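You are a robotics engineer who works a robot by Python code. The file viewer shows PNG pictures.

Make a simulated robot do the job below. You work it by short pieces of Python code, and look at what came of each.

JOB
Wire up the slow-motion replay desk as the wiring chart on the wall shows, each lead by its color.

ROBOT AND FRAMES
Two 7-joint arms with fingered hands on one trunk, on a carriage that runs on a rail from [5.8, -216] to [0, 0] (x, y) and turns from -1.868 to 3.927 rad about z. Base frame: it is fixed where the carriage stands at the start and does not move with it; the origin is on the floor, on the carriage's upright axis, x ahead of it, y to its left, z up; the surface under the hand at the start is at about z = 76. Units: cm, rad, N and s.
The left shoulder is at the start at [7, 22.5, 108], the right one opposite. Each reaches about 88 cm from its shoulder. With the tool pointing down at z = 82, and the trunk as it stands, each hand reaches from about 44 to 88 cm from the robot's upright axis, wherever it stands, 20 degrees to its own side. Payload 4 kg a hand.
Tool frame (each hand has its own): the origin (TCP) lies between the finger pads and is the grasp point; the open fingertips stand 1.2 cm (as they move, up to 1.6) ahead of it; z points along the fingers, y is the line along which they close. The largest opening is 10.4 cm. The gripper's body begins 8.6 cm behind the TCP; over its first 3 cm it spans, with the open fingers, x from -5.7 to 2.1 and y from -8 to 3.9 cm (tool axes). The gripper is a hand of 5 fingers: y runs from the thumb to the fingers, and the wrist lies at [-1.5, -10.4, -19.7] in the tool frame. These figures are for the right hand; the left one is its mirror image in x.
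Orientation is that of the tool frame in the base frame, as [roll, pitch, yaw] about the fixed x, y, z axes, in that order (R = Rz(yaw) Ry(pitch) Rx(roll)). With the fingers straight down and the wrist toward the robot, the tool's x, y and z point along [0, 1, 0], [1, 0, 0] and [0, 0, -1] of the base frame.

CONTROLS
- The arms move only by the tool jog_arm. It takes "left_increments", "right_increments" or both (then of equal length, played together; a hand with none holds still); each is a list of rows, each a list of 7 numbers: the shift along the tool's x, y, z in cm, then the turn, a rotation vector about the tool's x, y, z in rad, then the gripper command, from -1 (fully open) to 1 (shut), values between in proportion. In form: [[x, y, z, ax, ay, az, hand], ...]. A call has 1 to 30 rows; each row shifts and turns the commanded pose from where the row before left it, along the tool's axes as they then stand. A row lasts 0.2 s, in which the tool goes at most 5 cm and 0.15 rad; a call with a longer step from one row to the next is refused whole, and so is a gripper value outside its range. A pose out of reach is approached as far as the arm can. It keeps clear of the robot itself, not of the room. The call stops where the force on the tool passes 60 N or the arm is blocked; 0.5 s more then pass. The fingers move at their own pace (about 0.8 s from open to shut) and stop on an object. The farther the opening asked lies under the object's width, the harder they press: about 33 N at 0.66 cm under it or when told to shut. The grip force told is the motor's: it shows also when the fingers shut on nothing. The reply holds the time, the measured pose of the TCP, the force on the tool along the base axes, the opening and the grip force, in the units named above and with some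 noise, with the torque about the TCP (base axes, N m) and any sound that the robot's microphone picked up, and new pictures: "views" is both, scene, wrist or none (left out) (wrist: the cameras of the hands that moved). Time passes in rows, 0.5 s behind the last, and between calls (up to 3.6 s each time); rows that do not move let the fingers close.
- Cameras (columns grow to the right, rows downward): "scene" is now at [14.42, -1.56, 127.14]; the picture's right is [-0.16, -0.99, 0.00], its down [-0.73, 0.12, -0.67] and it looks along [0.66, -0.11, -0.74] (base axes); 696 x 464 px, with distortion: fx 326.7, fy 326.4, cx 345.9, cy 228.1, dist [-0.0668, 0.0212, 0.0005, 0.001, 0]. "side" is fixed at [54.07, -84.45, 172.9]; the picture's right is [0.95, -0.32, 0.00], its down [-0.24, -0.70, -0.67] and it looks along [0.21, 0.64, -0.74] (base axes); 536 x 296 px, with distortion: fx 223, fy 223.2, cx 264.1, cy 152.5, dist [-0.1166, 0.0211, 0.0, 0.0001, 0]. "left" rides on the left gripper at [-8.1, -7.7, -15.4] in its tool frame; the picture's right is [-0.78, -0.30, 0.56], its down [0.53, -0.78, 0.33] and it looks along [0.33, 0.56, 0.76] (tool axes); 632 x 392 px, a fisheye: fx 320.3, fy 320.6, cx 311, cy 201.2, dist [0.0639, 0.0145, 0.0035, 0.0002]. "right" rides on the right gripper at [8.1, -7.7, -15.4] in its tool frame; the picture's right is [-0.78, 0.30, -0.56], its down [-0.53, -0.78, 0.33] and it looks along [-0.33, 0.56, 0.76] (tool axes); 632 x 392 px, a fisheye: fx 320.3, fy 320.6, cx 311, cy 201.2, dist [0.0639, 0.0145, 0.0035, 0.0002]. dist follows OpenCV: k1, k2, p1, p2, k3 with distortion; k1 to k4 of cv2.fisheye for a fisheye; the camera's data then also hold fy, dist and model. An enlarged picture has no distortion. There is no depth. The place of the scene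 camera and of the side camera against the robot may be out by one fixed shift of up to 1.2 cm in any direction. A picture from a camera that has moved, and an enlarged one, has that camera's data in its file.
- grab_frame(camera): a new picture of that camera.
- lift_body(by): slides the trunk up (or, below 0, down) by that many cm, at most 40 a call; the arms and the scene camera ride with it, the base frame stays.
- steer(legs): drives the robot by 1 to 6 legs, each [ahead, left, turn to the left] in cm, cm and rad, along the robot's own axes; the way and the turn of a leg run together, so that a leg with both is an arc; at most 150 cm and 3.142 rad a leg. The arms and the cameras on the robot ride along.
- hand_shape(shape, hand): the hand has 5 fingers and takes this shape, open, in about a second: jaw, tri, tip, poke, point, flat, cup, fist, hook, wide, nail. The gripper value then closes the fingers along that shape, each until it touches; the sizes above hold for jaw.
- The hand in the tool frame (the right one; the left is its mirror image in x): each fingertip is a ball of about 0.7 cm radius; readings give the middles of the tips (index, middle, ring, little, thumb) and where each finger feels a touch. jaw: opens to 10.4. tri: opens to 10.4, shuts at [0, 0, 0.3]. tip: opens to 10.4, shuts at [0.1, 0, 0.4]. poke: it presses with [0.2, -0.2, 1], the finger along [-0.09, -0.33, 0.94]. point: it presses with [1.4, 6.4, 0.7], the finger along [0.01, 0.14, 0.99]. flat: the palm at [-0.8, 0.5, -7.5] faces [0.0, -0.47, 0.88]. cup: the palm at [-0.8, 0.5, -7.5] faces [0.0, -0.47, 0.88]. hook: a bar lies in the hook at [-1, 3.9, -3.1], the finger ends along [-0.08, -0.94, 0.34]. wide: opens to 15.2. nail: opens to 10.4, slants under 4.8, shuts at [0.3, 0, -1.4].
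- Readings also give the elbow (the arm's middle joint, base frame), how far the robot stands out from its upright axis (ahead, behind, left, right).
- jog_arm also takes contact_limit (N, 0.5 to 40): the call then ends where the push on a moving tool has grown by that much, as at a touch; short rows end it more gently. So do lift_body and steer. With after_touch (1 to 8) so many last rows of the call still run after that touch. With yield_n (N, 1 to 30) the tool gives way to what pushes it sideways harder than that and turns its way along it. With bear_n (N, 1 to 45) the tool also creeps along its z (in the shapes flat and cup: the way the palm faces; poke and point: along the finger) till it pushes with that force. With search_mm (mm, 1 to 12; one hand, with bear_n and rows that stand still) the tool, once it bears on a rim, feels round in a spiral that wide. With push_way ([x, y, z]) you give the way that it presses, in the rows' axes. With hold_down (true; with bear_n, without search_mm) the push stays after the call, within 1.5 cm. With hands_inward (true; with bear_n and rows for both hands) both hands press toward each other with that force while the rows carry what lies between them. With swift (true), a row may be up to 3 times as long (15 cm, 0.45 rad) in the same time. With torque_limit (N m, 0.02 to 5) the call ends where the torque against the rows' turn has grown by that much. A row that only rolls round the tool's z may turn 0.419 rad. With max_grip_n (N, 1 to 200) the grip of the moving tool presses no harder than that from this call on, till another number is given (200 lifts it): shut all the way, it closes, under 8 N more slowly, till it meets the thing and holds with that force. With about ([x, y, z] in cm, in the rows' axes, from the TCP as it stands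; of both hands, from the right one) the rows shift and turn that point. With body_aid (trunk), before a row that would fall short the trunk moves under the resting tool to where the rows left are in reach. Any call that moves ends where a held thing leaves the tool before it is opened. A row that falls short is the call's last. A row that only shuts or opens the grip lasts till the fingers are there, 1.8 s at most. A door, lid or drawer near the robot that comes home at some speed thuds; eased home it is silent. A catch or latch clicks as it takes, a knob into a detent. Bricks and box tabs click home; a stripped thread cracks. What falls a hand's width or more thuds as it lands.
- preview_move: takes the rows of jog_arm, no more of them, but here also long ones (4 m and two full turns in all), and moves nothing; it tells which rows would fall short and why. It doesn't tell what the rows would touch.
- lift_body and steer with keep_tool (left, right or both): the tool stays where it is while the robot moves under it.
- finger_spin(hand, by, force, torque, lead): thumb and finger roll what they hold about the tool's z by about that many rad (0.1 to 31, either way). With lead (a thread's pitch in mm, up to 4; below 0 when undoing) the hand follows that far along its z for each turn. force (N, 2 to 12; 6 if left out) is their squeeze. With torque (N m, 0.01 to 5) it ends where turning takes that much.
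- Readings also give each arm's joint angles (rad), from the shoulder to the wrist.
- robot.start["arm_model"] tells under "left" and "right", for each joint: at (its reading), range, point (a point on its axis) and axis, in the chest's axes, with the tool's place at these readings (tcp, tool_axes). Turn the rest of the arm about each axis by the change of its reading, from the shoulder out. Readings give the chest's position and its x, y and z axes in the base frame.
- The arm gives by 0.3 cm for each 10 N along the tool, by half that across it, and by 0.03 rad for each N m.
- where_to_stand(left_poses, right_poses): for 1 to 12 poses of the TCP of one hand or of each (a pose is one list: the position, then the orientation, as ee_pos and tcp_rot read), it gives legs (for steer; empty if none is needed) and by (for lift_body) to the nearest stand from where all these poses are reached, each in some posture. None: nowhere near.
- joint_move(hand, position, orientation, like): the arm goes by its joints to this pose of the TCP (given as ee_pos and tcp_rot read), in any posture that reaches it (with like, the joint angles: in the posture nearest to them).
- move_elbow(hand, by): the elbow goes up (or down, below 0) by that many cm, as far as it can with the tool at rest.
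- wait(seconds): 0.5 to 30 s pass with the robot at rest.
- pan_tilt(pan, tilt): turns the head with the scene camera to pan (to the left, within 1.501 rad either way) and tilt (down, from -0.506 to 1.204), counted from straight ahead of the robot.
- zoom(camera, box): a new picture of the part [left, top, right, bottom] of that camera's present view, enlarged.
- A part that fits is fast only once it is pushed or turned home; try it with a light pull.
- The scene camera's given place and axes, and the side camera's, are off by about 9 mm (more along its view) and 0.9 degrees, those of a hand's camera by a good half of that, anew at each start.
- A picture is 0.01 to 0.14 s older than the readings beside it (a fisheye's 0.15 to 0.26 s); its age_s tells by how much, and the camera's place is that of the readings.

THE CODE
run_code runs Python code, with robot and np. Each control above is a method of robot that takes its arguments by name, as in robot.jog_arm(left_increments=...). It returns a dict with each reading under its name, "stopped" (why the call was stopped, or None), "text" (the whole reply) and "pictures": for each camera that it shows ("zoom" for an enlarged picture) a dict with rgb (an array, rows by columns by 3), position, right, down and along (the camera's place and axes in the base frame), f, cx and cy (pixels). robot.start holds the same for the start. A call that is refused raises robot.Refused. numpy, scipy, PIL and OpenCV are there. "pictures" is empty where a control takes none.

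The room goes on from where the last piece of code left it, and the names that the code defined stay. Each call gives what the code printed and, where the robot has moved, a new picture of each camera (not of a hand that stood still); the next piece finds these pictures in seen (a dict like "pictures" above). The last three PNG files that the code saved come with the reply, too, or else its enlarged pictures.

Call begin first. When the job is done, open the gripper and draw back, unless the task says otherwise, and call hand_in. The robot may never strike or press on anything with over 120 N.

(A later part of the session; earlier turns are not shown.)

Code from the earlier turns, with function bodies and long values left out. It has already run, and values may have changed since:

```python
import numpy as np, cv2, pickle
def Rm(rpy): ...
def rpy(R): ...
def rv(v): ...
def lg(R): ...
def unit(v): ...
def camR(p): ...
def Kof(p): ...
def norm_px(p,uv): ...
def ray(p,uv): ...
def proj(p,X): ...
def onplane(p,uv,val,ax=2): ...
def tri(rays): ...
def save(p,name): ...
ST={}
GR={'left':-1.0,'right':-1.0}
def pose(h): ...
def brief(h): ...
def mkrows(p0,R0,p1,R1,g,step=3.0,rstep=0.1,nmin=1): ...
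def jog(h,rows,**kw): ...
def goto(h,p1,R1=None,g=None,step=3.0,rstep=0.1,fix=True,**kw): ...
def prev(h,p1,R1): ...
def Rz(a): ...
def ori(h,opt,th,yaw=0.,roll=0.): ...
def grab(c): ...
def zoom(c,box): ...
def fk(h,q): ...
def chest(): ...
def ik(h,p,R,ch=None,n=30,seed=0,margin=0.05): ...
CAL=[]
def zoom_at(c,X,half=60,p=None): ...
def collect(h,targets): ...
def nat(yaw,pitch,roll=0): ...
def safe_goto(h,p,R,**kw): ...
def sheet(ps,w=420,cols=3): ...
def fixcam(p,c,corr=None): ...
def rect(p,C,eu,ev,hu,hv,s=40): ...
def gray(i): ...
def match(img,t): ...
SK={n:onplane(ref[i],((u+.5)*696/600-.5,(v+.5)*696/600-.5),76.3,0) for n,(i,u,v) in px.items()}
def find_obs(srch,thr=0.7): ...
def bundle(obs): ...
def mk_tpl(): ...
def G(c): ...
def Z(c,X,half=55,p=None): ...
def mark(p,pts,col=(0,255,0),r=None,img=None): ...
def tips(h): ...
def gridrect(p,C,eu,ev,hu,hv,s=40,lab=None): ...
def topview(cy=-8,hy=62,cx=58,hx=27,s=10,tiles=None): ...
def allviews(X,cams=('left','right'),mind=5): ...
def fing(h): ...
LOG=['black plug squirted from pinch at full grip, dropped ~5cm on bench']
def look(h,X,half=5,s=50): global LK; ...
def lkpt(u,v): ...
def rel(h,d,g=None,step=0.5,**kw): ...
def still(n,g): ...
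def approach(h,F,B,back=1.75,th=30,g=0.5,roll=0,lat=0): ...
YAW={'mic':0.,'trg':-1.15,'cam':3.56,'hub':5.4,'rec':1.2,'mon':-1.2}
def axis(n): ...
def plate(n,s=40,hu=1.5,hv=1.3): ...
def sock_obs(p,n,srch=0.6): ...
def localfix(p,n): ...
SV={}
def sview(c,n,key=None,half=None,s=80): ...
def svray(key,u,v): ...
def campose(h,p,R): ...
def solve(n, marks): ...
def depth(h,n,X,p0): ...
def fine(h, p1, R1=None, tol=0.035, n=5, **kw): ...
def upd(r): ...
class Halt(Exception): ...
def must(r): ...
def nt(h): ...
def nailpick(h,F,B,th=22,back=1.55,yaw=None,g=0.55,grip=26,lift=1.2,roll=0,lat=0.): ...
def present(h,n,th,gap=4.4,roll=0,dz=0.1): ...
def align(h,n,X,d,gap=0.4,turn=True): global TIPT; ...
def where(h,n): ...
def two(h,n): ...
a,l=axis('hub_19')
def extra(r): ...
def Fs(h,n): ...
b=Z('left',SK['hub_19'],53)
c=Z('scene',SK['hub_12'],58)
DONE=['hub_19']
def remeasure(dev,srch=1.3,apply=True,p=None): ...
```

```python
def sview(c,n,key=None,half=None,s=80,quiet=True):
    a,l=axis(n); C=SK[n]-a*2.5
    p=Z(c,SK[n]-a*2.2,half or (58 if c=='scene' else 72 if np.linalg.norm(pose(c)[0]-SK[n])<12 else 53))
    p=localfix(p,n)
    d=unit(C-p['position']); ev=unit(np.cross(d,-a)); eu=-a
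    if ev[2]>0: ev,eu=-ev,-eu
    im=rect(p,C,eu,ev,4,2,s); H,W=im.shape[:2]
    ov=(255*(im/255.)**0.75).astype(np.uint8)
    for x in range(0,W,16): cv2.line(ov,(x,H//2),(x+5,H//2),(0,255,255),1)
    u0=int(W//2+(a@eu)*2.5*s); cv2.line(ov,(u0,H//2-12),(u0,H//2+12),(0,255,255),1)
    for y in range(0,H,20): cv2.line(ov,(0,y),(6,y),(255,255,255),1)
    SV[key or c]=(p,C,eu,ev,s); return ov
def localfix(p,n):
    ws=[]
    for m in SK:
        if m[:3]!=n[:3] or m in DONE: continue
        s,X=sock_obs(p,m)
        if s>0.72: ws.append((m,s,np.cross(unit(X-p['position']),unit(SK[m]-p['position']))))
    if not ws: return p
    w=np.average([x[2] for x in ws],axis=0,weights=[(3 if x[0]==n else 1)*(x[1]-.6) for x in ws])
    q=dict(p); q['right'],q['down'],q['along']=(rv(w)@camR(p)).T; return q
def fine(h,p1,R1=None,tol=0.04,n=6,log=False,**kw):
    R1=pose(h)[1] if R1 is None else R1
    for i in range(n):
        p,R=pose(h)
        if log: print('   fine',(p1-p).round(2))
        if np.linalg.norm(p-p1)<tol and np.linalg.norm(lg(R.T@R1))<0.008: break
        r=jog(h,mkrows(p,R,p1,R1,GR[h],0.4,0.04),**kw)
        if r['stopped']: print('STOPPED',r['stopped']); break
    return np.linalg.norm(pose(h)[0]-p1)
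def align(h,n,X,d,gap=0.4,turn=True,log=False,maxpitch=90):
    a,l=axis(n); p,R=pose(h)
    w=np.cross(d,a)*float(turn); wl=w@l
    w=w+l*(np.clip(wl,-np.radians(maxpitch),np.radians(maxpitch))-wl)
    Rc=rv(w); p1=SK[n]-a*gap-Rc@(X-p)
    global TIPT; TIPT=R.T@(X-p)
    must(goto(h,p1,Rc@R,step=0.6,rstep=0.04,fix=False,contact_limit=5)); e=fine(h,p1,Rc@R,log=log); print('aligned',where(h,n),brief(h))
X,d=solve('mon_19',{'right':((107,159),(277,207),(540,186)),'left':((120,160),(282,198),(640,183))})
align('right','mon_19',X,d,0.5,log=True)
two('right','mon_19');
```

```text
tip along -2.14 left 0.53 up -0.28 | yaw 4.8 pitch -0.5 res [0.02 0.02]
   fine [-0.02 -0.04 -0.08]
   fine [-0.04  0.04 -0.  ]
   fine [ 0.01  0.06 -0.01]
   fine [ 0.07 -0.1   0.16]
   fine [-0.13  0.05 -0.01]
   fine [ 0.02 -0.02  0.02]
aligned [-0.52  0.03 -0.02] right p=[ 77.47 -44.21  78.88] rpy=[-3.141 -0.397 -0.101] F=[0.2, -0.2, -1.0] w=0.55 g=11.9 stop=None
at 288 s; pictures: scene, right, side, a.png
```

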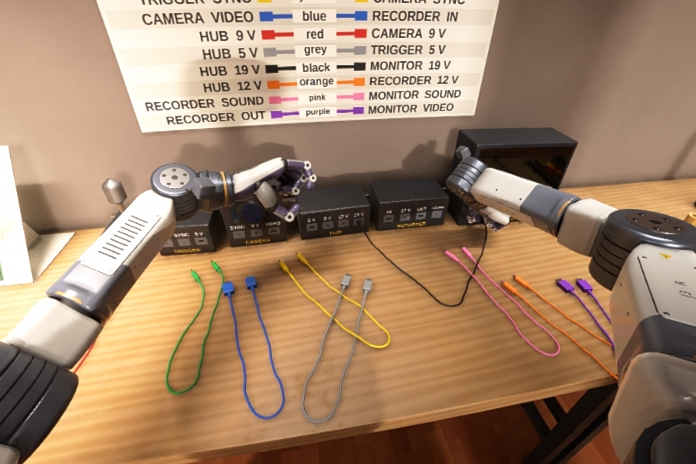

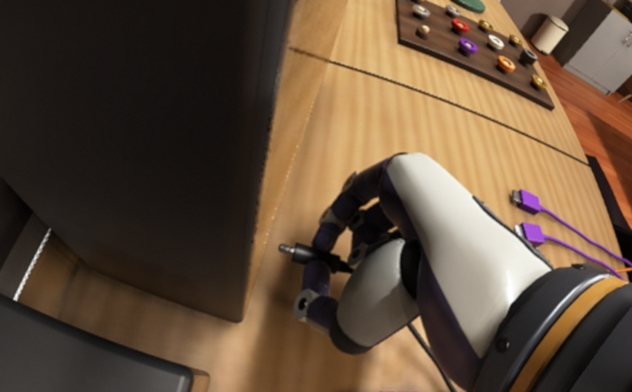

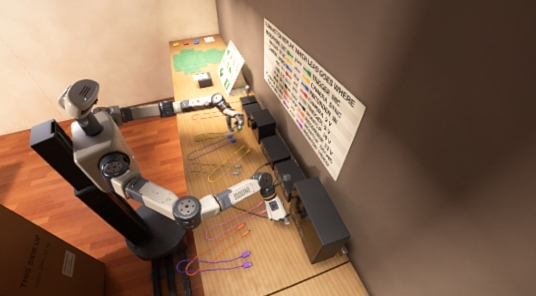

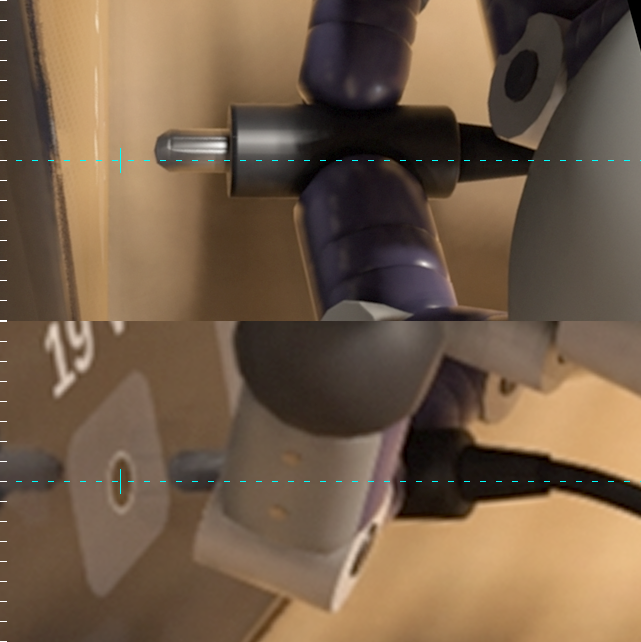

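```python
def push(h,n,fmax=17,dmax=1.5,step=0.16,lim=8,keep=True):
    a,l=axis(n)
    for i in range(16):
        p,R=pose(h); w=where(h,n); F=Fs(h,n)
        r=jog(h,mkrows(p,R,p+a*step,R,1.0,0.06)+still(2,1.0),contact_limit=lim)
        w=where(h,n); F=Fs(h,n); print('  ',w,F,ST[h+'_gripper_width'],ST[h+'_grip_force'],extra(r)[:90])
        if 'snap' in str(r.get('heard','')) or 'click' in str(r.get('heard','')): return True
        if (r['stopped'] and 'left the tool' in r['stopped']) or F[0]<-fmax or w[0]>dmax: return False
    return False
X,d=solve('mon_19',{'right':((103,159),(154,150),(460,151)),'left':((120,160),(168,149),(550,152))})
align('right','mon_19',X,d,0.25,turn=False)
ok=push('right','mon_19',fmax=5,dmax=0.35)
two('right','mon_19');
```

```text
tip along -0.62 left -0.07 up 0.12 | yaw 0.0 pitch 0.5 res [0.02 0.02]
aligned [-0.21  0.01  0.09] right p=[ 77.89 -44.16  78.84] rpy=[-3.139 -0.403 -0.093] F=[0.6, -0.1, -0.3] w=0.55 g=11.3 stop=None
   [-0.11 -0.17  0.14] [0.2 0.6 0. ] 0.55 11.3 
   [ 0.   -0.09  0.03] [-0.8 -0.3  0. ] 0.55 11.3 
   [0.3  0.03 0.13] [-0.4  0.5 -0.8] 0.5 11.7 
   [ 0.35 -0.01  0.16] [-4.1  0.1 -1. ] 0.49 23.1 
   [0.41 0.02 0.06] [-5.5 -0.4  0.5] 0.48 25.8
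at 298 s; pictures: scene, right, side, a.png
```

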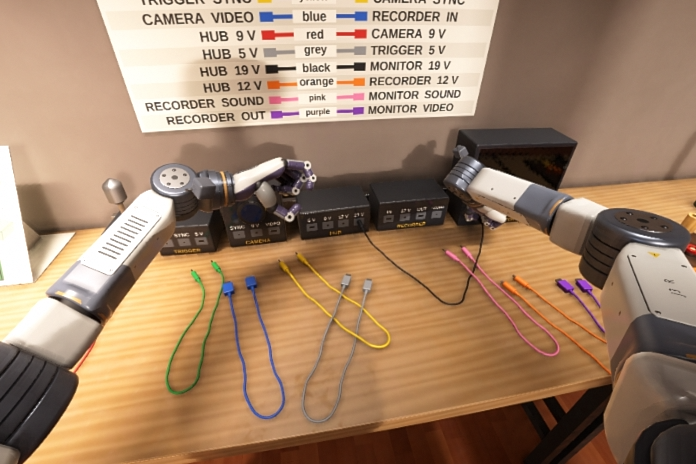

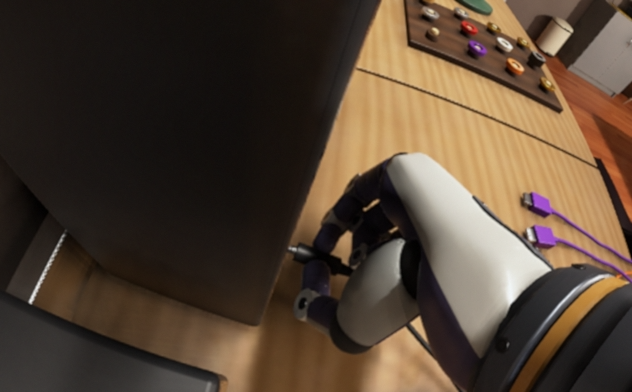

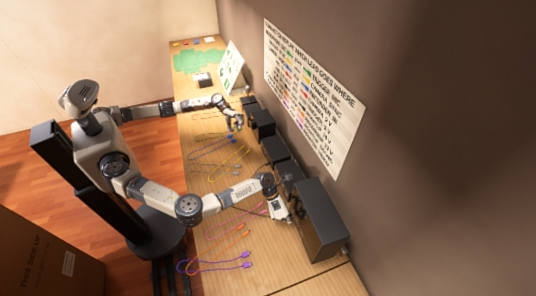

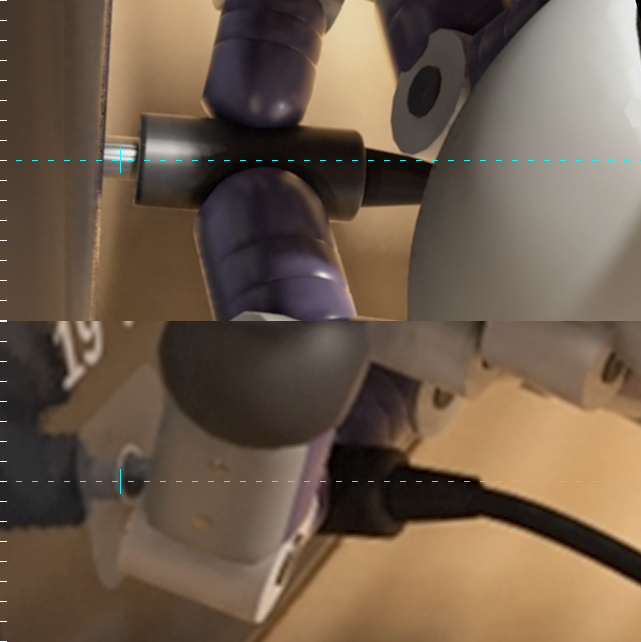

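```python
def finish(h,n,g=0.55,up=2.6,back=0.8):
    a,l=axis(n)
    for i in range(10):
        p,R=pose(h); F=Fs(h,n)
        st=0.2 if F[0]<-4 else 0.11
        r=jog(h,mkrows(p,R,p-a*st,R,1.0,0.06)+still(3,1.0))
        if r['stopped'] or Fs(h,n)[0]>2: break
    print('pull test',where(h,n),Fs(h,n),extra(r))
    p,R=pose(h); jog(h,mkrows(p,R,p+a*0.08,R,1.0))
    jog(h,still(3,g)); print(brief(h))
    must(rel(h,-a*back+[0,0,up],step=0.4,contact_limit=4))
    if n not in DONE: DONE.append(n)
a,l=axis('mon_19'); rel('right',-l*0.1)
ok=push('right','mon_19'); print(ok)
if ok:
    finish('right','mon_19',back=1.5)
    goto('right',[67,-38,84],ori('right','A',26,12))
    save(Z('left',SK['mon_19'],53),'b.png'); save(look('right',[69,-35,76.7],6,45),'a.png')
else: two('right','mon_19')
```

```text
[ 0.61 -0.09  0.03] [-6.1  2.  -1.1] 0.5 26.3 
   [ 0.61 -0.04 -0.03] [-8.1  2.9  0. ] 0.5 25.8 
   [ 0.79 -0.09  0.08] [-10.4   2.8  -1.4] 0.5 26.2 
   [ 0.85 -0.05  0.08] [-10.4   1.6  -1.6] 0.51 26.6 
   [ 1.01 -0.18  0.08] [-8.2  1.7 -0.6] 0.51 26.3 
   [ 1.23 -0.1   0.09] [-9.3  2.5 -2.5] 0.51 25.8 heard: snap
True
pull test [ 1.07  0.03 -0.1 ] [3.  1.9 0.1] 
right p=[ 79.05 -44.35  78.85] rpy=[-3.14  -0.401 -0.092] F=[-0.1, 0.4, -1.5] w=2.42 g=0.1 stop=None
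at 317 s; pictures: scene, right, side, b.png, a.png
```

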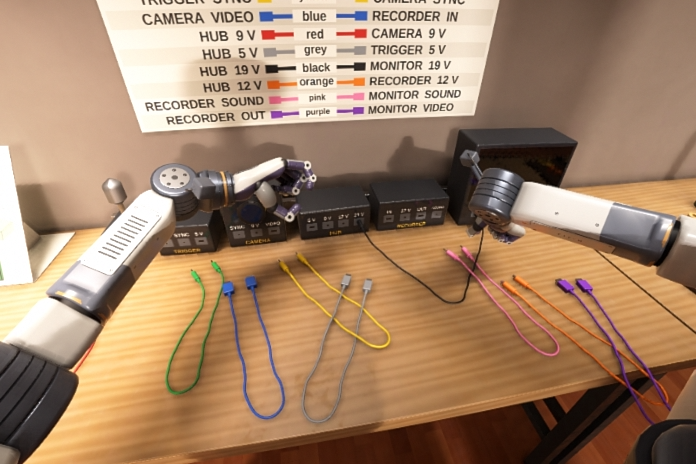

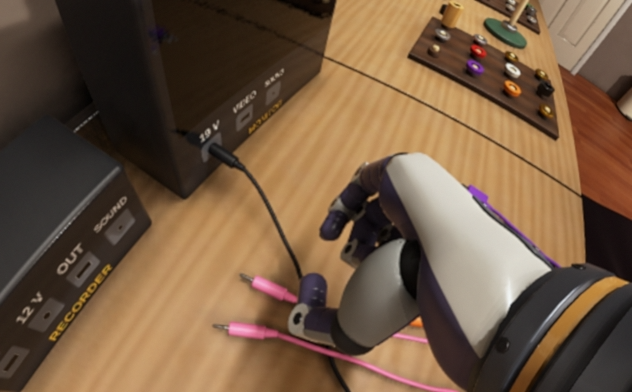

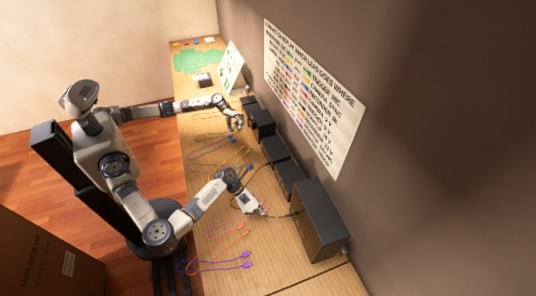

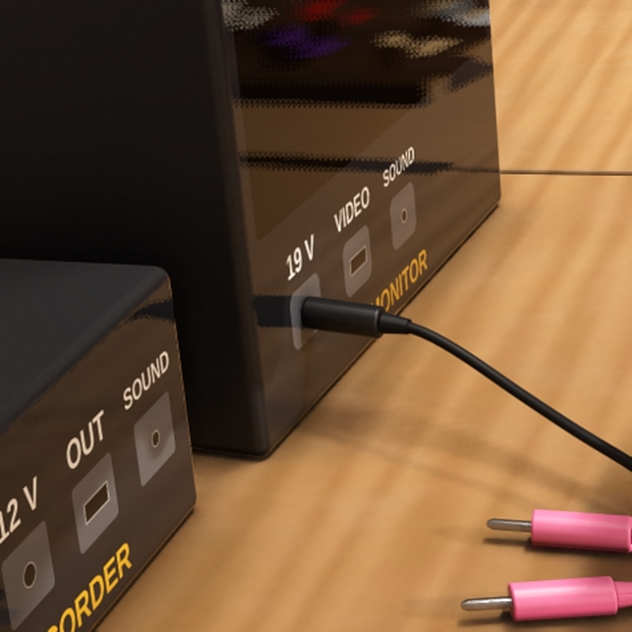

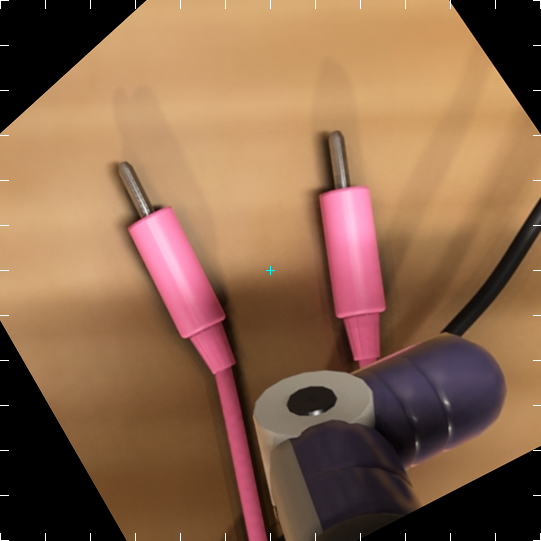

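```python
goto('right',[67,-38,88],ori('right','A',26,0))
p,R=pose('right'); cc=p+R@[8.3,-8.2,-16.2]
a_=Z('left',cc,53); b_=Z('scene',cc,58)
im1=gridrect(a_,cc,[-1,0,0],[0,0,-1],6,6,40); im2=gridrect(b_,cc,[0,-1,0],unit([-0.5,0,-0.87]),6,6,40)
save(np.hstack([im1,im2]),'a.png'); print(cc,p+R@nt('right'),a_['position'],b_['position'],ST['stands out'])
remeasure('mon',apply=False); remeasure('rec',apply=False);
```

```text
[ 67.31  -29.664 106.145] [ 66.614 -37.935  89.415] [ 55.467  12.776 106.037] [ 13.794   0.581 127.154] [71.6, 77.6, 29.0, 232.3]
mon not seen
rec 4 shift [-0.05  0.05] turn -0.23
at 319 s; pictures: scene, right, side, a.png
```

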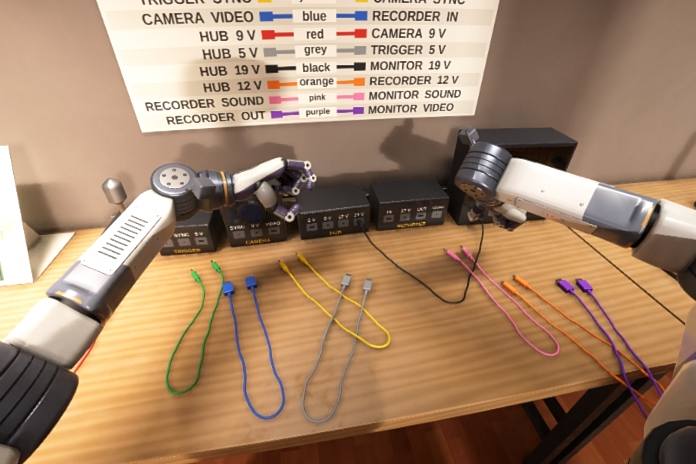

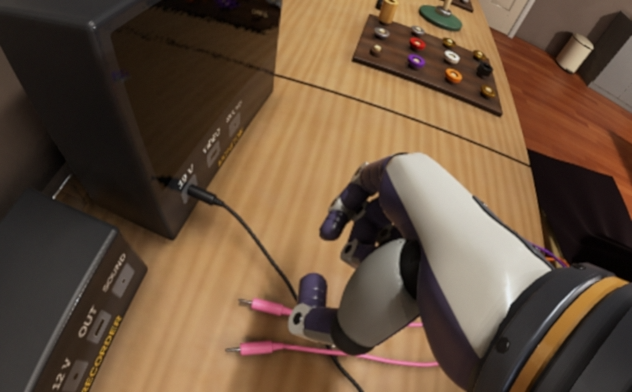

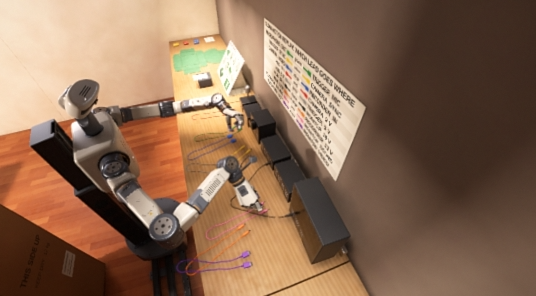

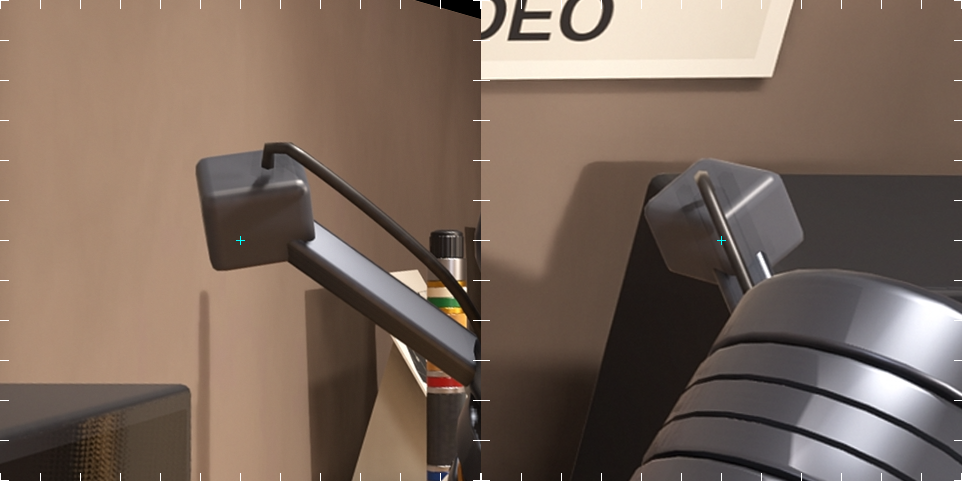

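```python
PR=(lkpt(345,190),lkpt(361,314))
def setdown(h,C,R=None,g=0.55):
    R=pose(h)[1] if R is None else R; P=np.array([C[0],C[1],77.9])-R@nt(h)
    must(goto(h,P,R,step=1.0,rstep=0.05,fix=False))
    rel(h,[0,0,-1.15],step=0.15,contact_limit=2.5); jog(h,still(2,g)); rel(h,[0,0,5],step=1)
C=nailpick('right',lkpt(151,216),lkpt(202,330),th=22,back=1.7,g=0.6,grip=12)
setdown('right',C+[-0.5,4.5,0])
goto('right',[65,-36,82],ori('right','A',26,8))
save(look('right',[69,-35,76.7],6,45),'a.png')
```

```text
yaw 24.1 down [76.756 76.843] [[-0.32, 1.86, -0.77], None, None, None, [-0.26, -2.05, -0.76]]
right p=[ 68.86 -33.06  75.29] rpy=[ 3.138 -0.387  0.428] F=[-0.3, -0.5, 2.9] w=0.59 g=5.8 stop=None [0.43, 0.87, -1.47] [0.21, -1.31, -1.66] touch=[[0.15, 0.53, -1.18], None, None, None, [0.19, -0.76, -1.26]]
right p=[ 68.84 -33.12  76.41] rpy=[ 3.138 -0.387  0.428] F=[-0.3, -0.8, -0.5] w=0.43 g=5.3 stop=None [0.36, 0.8, -1.31] [0.26, -1.33, -1.53] touch=[[0.33, 0.33, -1.16], None, None, None, [0.25, -0.65, -1.26]]
at 339 s; pictures: scene, right, side, a.png
```

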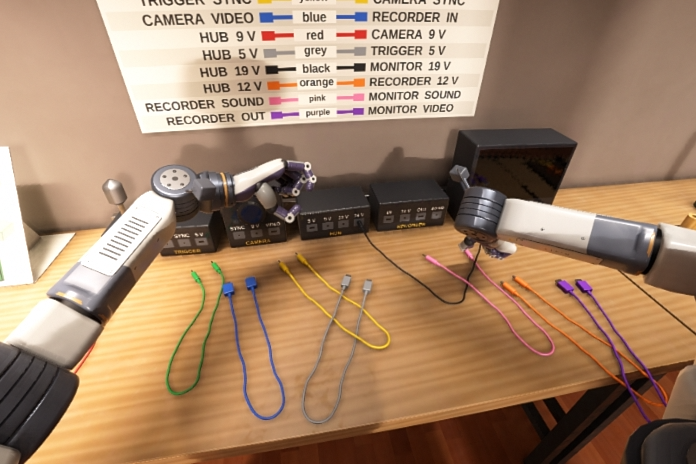

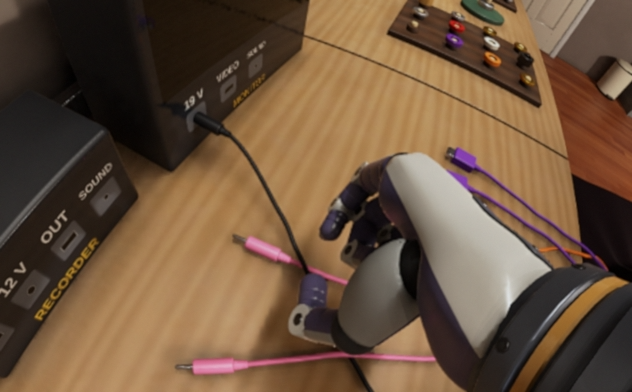

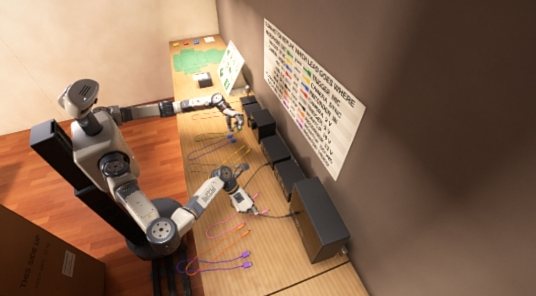

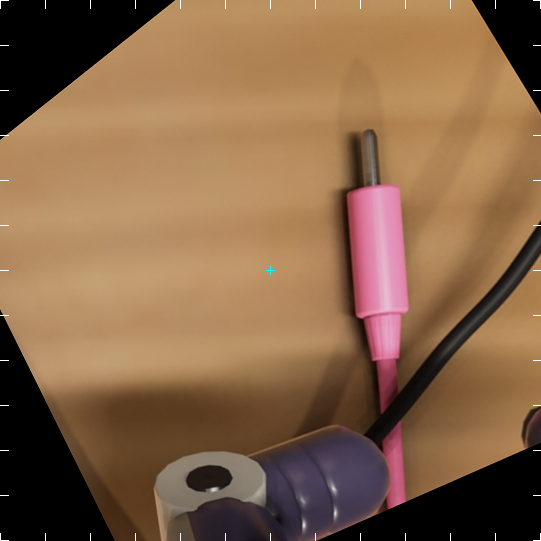

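```python
C=nailpick('right',lkpt(373,188),lkpt(382,314),th=20,back=1.8,g=0.6)
must(rel('right',[1.5,1,1.5],step=0.6))
present('right','rec_snd',20,gap=5.0)
two('right','rec_snd');
```

```text
yaw 4.1 down [76.709 76.998] [None, None, None, None, [-0.25, -1.97, -0.78]]
right p=[ 69.16 -37.49  75.39] rpy=[ 3.137 -0.351  0.072] F=[1.2, -1.2, 2.9] w=0.39 g=5.8 stop=None [0.3, 0.71, -1.39] [0.23, -1.3, -1.45] touch=[[0.39, 0.27, -1.24], None, None, None, [0.31, -0.81, -1.24]]
right p=[ 69.25 -37.44  76.41] rpy=[ 3.14  -0.35   0.071] F=[-0.6, 0.1, 0.0] w=0.11 g=11.8 stop=None [0.45, 0.55, -1.31] [0.23, -1.3, -1.45] touch=[[0.44, 0.17, -1.06], None, None, None, [0.37, -0.76, -1.09]]
right p=[ 76.63 -33.7   78.93] rpy=[-3.138 -0.345  0.018] F=[-0.2, -0.5, -0.3] w=0.11 g=11.8 stop=None [0.45, 0.55, -1.31] [0.28, -1.3, -1.51] touch=[[0.28, 0.22, -1.1], None, None, None, [0.39, -0.81, -1.2]]
at 354 s; pictures: scene, right, side, a.png
```

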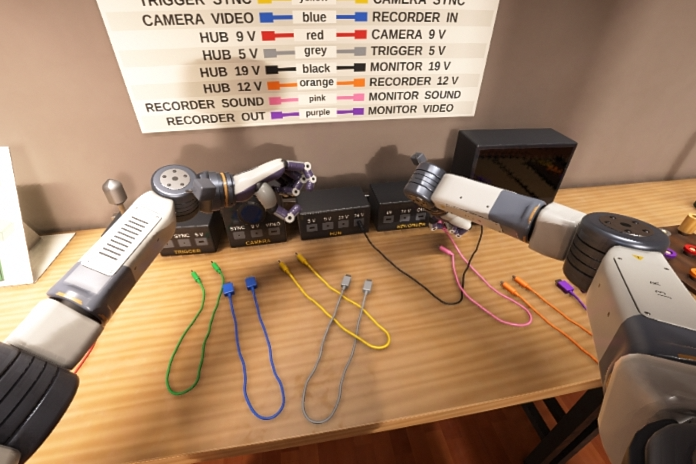

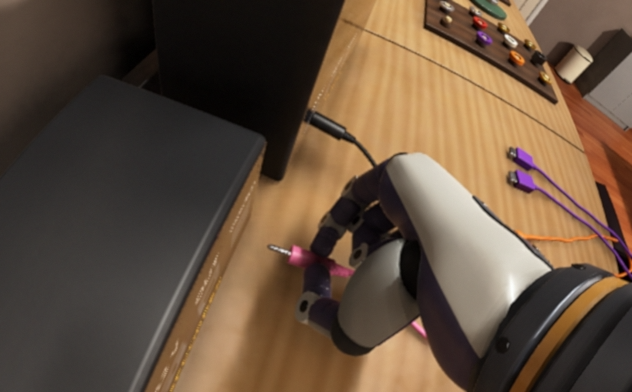

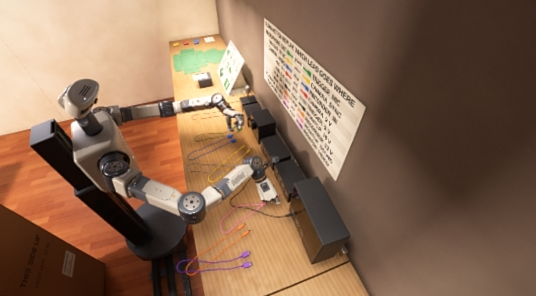

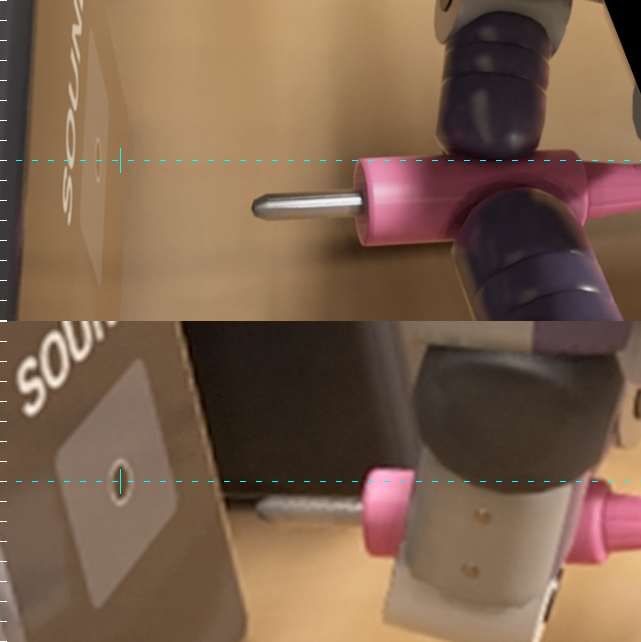

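```python
X,d=solve('rec_snd',{'right':((98,159),(252,208),(640,188)),'left':((120,161),(256,186),(640,203))})
align('right','rec_snd',X,d,0.4)
two('right','rec_snd'); print(fing('right'))
```

```text
tip along -1.93 left 0.68 up 0.02 | yaw 5.9 pitch 6.4 res [0.02 0.02]
aligned [-0.33  0.12  0.18] right p=[ 78.05 -33.93  79.41] rpy=[ 3.139 -0.232 -0.085] F=[-0.4, -0.3, -0.3] w=0.11 g=11.6 stop=None
[0.45, 0.55, -1.31] [0.28, -1.3, -1.51] touch=[[0.35, 0.25, -1.09], None, None, None, [0.32, -0.83, -1.11]]
at 358 s; pictures: scene, right, side, a.png
```

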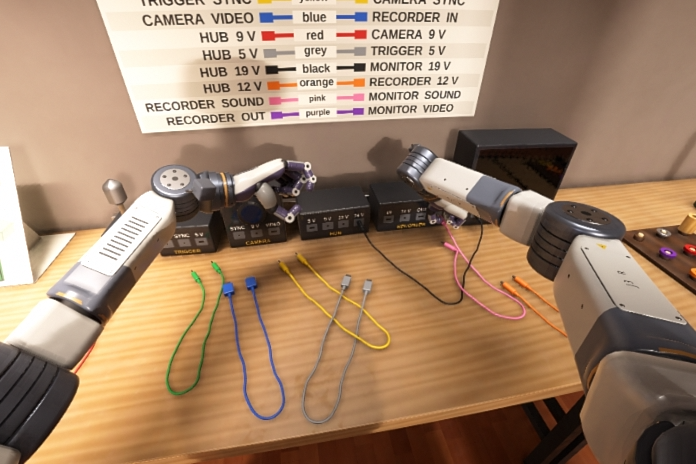

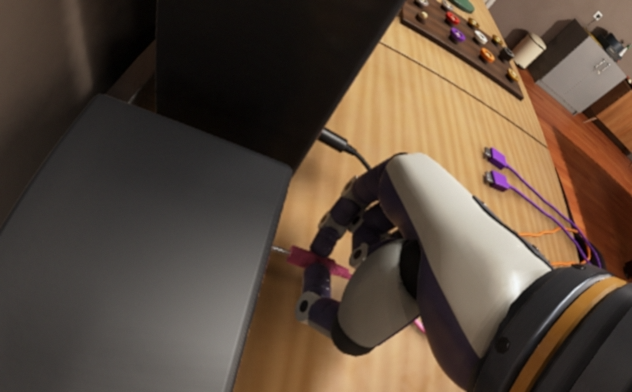

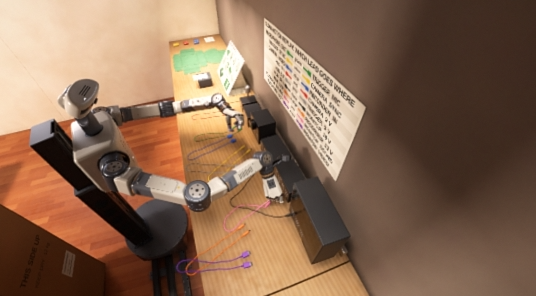

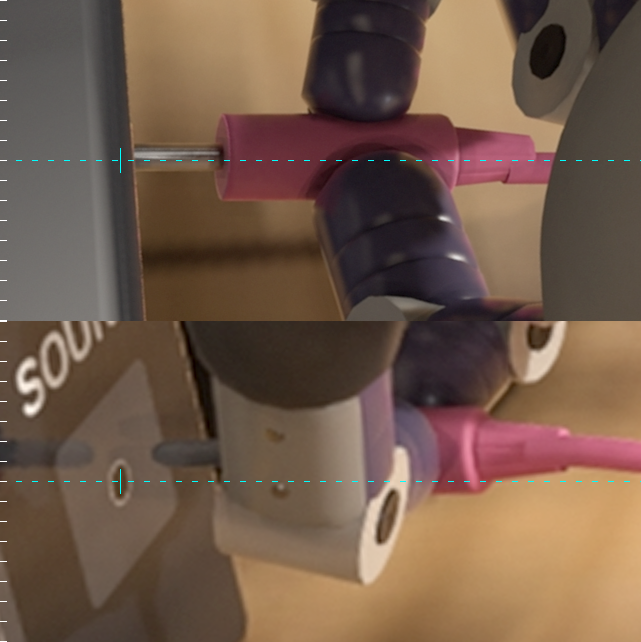

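```python
def wherex(h,n):
    a,l=axis(n); p,R=pose(h); e=p+R@TIPT-SK[n]; return np.array([e@a,e@l,e[2]])
def settip(h,X):
    global TIPT; p,R=pose(h); TIPT=R.T@(X-p)
def creep(h,n,to=0.2,tol=0.06,N=40,gain=0.55,lim=2.5,v=False):
    a,l=axis(n); B=np.array([a,l,[0,0,1]]).T
    for i in range(N):
        w=wherex(h,n); e=np.hypot(w[1],w[2])
        if v: print('   ',w.round(2))
        if w[0]>to-0.03 and (to>0 or e<tol): print('creep',i,w.round(2)); return True
        adv=0.
        if w[0]<-0.22: adv=min(0.2,-0.15-w[0])*(1 if e<0.2 else 0.3)
        elif e<tol: adv=0.09
        elif w[0]<-0.1: adv=0.02
        elif w[0]>0.1: adv=0.07
        if to<0: adv=min(adv,0.6*(to-w[0]))
        p,R=pose(h)
        r=jog(h,mkrows(p,R,p+B@[adv,-gain*w[1],-gain*w[2]],R,GR[h],0.15),contact_limit=lim)
        if r['stopped']: print('creep stop',i,wherex(h,n).round(2),Fs(h,n),r['stopped'][:75]); return False
        if Fs(h,n)[0]<-3.5: print('creep force',i,wherex(h,n).round(2),Fs(h,n)); return False
    print('creep out',wherex(h,n).round(2)); return False
def align(h,n,X,d,gap=0.5,turn=True,maxpitch=90):
    a,l=axis(n); p,R=pose(h)
    w=np.cross(d,a)*float(turn); wl=w@l
    w=w+l*(np.clip(wl,-np.radians(maxpitch),np.radians(maxpitch))-wl)
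    Rc=rv(w); p1=SK[n]-a*(gap+0.3)-Rc@(X-p); settip(h,X)
    must(goto(h,p1,Rc@R,step=0.6,rstep=0.04,fix=False,contact_limit=5)); creep(h,n,to=-gap); print(brief(h))
X,d=solve('rec_snd',{'right':((100,159),(117,158),(535,158)),'left':((120,161),(153,133),(568,129))})
settip('right',X); creep('right','rec_snd',to=-0.2,v=True)
two('right','rec_snd');
```

```text
tip along -0.31 left 0.20 up 0.51 | yaw -0.4 pitch -0.8 res [0.17 0.17]
    [-0.31  0.2   0.51]
    [-0.43  0.17  0.19]
    [-0.41 -0.07  0.04]
    [-0.19 -0.01 -0.06]
    [-0.18 -0.01 -0.04]
creep 4 [-0.18 -0.01 -0.04]
at 361 s; pictures: scene, right, side, a.png
```

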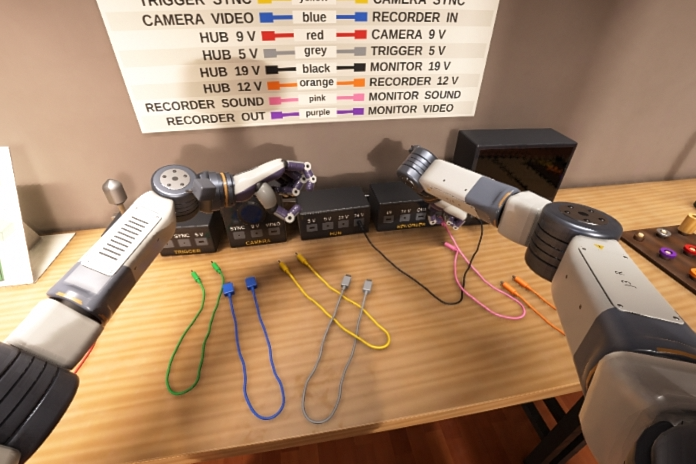

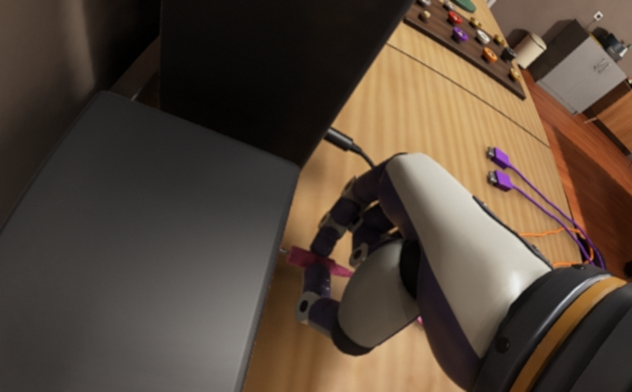

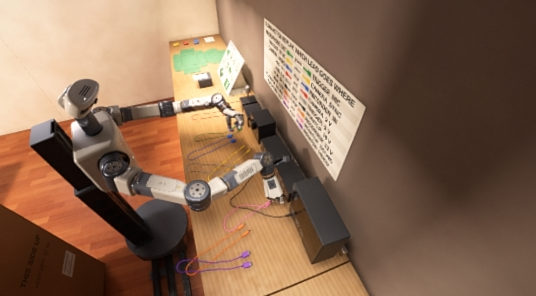

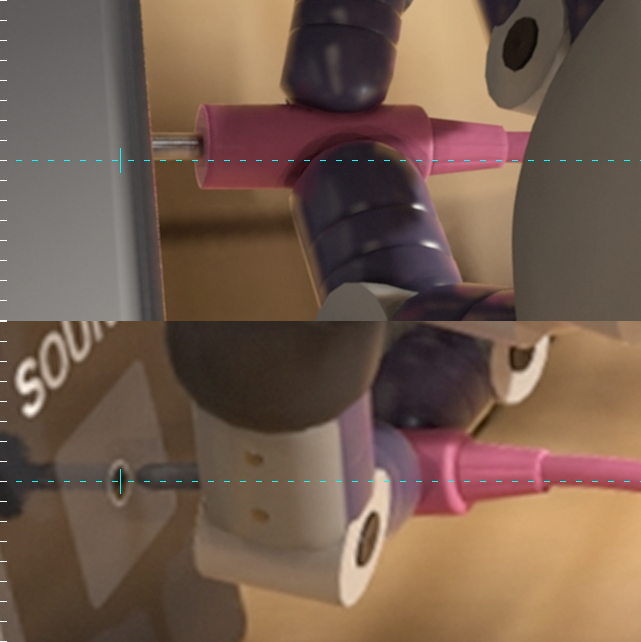

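```python
print(wherex('right','rec_snd'),ST['right_tcp_rot'])
for i in range(4):
    upd(robot.wait(seconds=0.5)); g=grab('right'); p,R=pose('right')
    print(wherex('right','rec_snd'),ST['right_tcp_rot'],R.T@(g['position']-p),lg(R.T@camR(fixcam(g,'side'))),g['position'])
for k in ('right','left'): print(k,SV[k][0]['position'])
two('right','rec_snd');
```

```text
[-0.182 -0.01  -0.044] [3.139, -0.232, -0.085]
[-0.192 -0.02  -0.044] [3.139, -0.232, -0.085] [  8.287  -7.602 -15.407] [-0.671  0.671  2.508] [ 83.33 -26.92  95.74]
[-0.192 -0.03  -0.054] [3.139, -0.232, -0.085] [  8.278  -7.601 -15.409] [-0.671  0.671  2.508] [ 83.32 -26.93  95.73]
[-0.192 -0.02  -0.044] [3.139, -0.232, -0.085] [  8.276  -7.591 -15.399] [-0.671  0.671  2.508] [ 83.32 -26.93  95.73]
[-0.192 -0.02  -0.044] [3.139, -0.232, -0.085] [  8.276  -7.591 -15.399] [-0.671  0.671  2.508] [ 83.32 -26.93  95.73]
right [ 83.864 -26.447  96.71 ]
left [ 55.547  12.747 106.007]
at 363 s; pictures: scene, side, a.png
```

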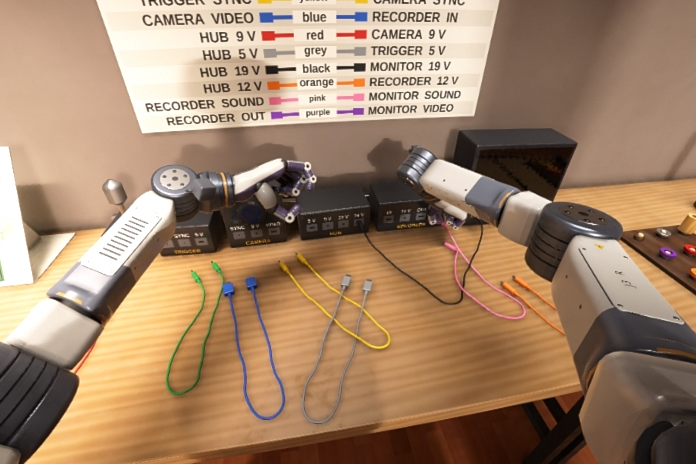

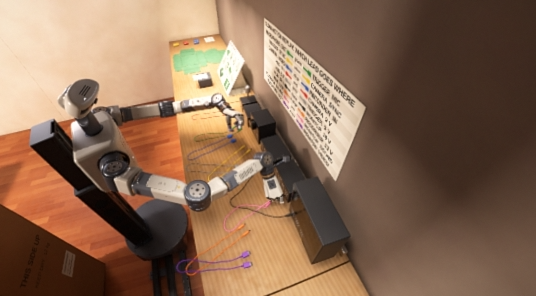

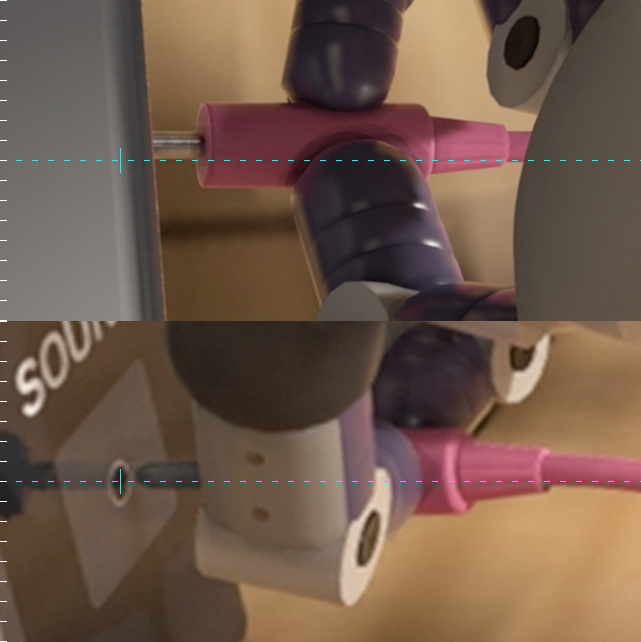

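```python
for c in CAL[:15]:
    p,R=c['pose']; g=c['pics'][0]
    print(c['cam'],R.T@(g['position']-p),(lg(R.T@camR(fixcam(g,'side')))).round(4))
upd(robot.wait(seconds=0.5))
p,R=pose('right'); cp,cR=chest(); f=fk('right',ST['right_joint angles']); print(p,cp+cR@f[0],lg(R.T@cR@f[1]))
for c in CAL[:7]:
    s=c['st']; cp,cR=np.array(s['chest position']),np.array(s['chest axes']).T; f=fk('right',s['right_joint angles']); print(cp+cR@f[0]-c['pose'][0],lg(c['pose'][1].T@cR@f[1]),cp)
```

```text
right [  8.118  -7.659 -15.223] [-0.673  0.671  2.506]
right [  7.899  -7.629 -15.317] [-0.674  0.674  2.505]
right [  7.914  -7.813 -15.393] [-0.676  0.671  2.507]
right [  7.971  -7.765 -15.284] [-0.673  0.672  2.506]
right [  8.169  -7.529 -15.37 ] [-0.673  0.675  2.508]
right [  8.096  -7.465 -15.401] [-0.673  0.671  2.507]
right [  8.032  -7.599 -15.393] [-0.672  0.673  2.51 ]
left [ -8.22   -7.634 -15.447] [-0.672 -0.672 -2.507]
left [ -8.     -7.626 -15.394] [-0.671 -0.671 -2.508]
left [ -8.03   -7.735 -15.395] [-0.675 -0.672 -2.507]
left [ -8.068  -7.535 -15.33 ] [-0.676 -0.669 -2.506]
left [ -8.061  -7.719 -15.542] [-0.673 -0.671 -2.505]
left [ -8.151  -7.509 -15.41 ] [-0.674 -0.67  -2.506]
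left [ -8.157  -7.599 -15.373] [-0.675 -0.673 -2.506]
left [ -8.251  -7.674 -15.363] [-0.675 -0.675 -2.505]
[ 78.17 -34.15  78.86] [ 78.273 -34.14   79.009] [ 0.002  0.    -0.001]
[ 0.06   0.039 -0.071] [-0.    -0.    -0.001] [  0.1   -0.05 107.92]
[ 0.154 -0.081 -0.207] [0.001 0.001 0.   ] [  0.1   -0.05 107.92]
[-0.012 -0.062  0.158] [-0.002 -0.001  0.   ] [ -0.02   0.01 107.88]
[ 0.05  -0.073  0.019] [-0.002 -0.001 -0.001] [  0.11  -0.01 107.97]
[0.19  0.105 0.139] [-0.002  0.001  0.002] [  0.11   0.05 108.16]
[0.158 0.047 0.118] [-0.     0.003 -0.003] [  0.08  -0.01 107.91]
[-0.06  -0.12   0.134] [-0.002  0.001  0.002] [ -0.08  -0.05 107.38]
at 363 s; pictures: scene, side
```

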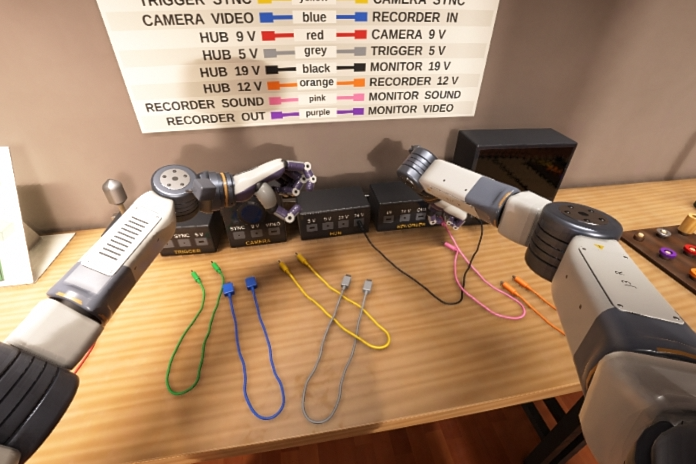

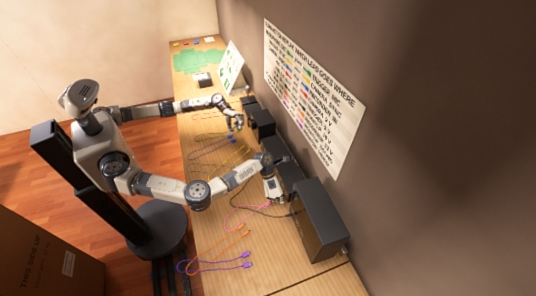

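```python
X,d=solve('rec_snd',{'right':((100,156),(95,145),(508,145)),'left':((120,161),(135,154),(548,150))})
a,l=axis('rec_snd'); e=X-SK['rec_snd']; settip('right',X)
rel('right',-(e-a*(e@a)))
def feed(h,n,dist=0.7,lim=2.5):
    a,l=axis(n); r=rel(h,a*dist,step=0.07,contact_limit=lim); print('feed',where(h,n),Fs(h,n),ST[h+'_gripper_width'],ST[h+'_grip_force'],extra(r)[:90]); return r
feed('right','rec_snd',0.7)
two('right','rec_snd');
```

```text
tip along -0.01 left -0.14 up 0.02 | yaw -0.4 pitch -0.8 res [0.07 0.07]
feed [0.34 0.18 0.17] [-0.2  1.1 -0.2] 0.06 18.0 stopped in row 7 (right hand): the force on the tool changed by as much as was asked; the
at 366 s; pictures: scene, right, side, a.png
```

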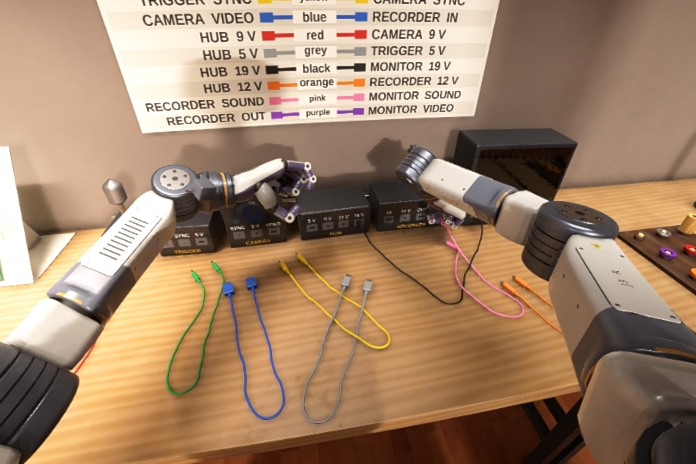

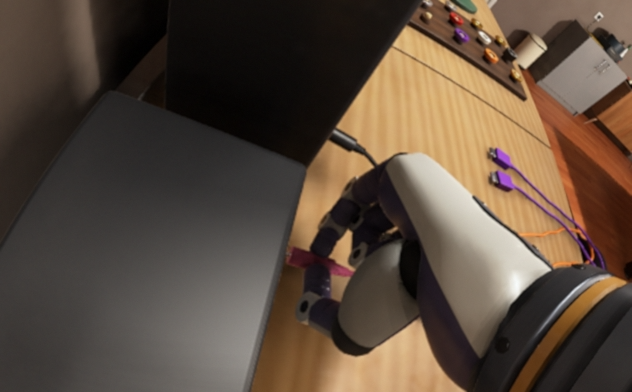

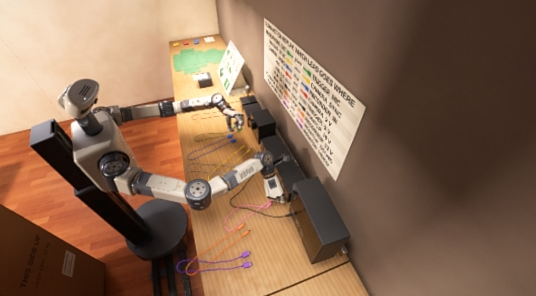

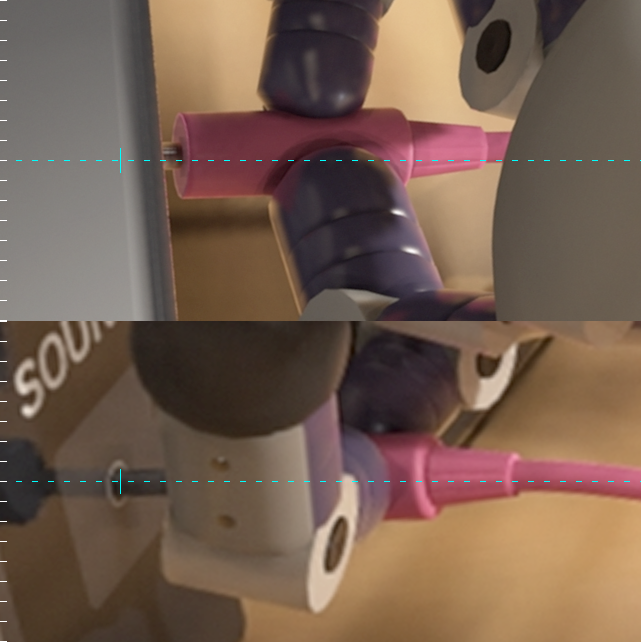

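```python
ok=push('right','rec_snd',dmax=2.0,fmax=16); print(ok,fing('right'))
if ok:
    finish('right','rec_snd',back=1.2)
    goto('right',[66,-30,83],ori('right','A',26,20))
    save(Z('left',SK['rec_snd'],53),'b.png'); save(look('right',[69,-31,76.7],6,45),'a.png')
else: two('right','rec_snd')
```

```text
[0.38 0.15 0.14] [-1.3  2.3  0.5] 0.03 25.9 
   [ 0.41 -0.05  0.13] [-2.6  1.9  0.1] 0.03 25.6 
   [0.54 0.02 0.12] [-3.9  2.3  0. ] 0.03 26.2 
   [0.74 0.01 0.19] [-3.9  1.7  0.3] 0.03 25.7 
   [ 0.8  -0.01  0.07] [-5.   0.8 -0.9] 0.03 26.4 
   [1.   0.03 0.07] [-6.6  2.9 -0.5] 0.03 26.4 
   [1.05 0.05 0.08] [-8.2  1.1 -0.8] 0.03 26.0 
   [ 1.23 -0.04  0.24] [-9.3  1.7  0. ] 0.03 26.1 
   [1.33 0.03 0.31] [-11.2   2.   -1.1] 0.03 26.2 
   [1.55 0.05 0.19] [-8.8  1.8 -1.1] 0.03 25.9 heard: snap
True [0.44, 0.55, -1.31] [0.09, -1.31, -1.52] touch=[[0.3, 0.16, -1.02], None, None, None, [0.37, -0.84, -0.98]]
pull test [1.34 0.15 0.21] [ 2.6  1.5 -0.5] 
right p=[ 79.49 -34.03  78.94] rpy=[ 3.141 -0.232 -0.085] F=[0.3, -0.6, -0.2] w=2.36 g=0.0 stop=None
at 389 s; pictures: scene, right, side, b.png, a.png
```

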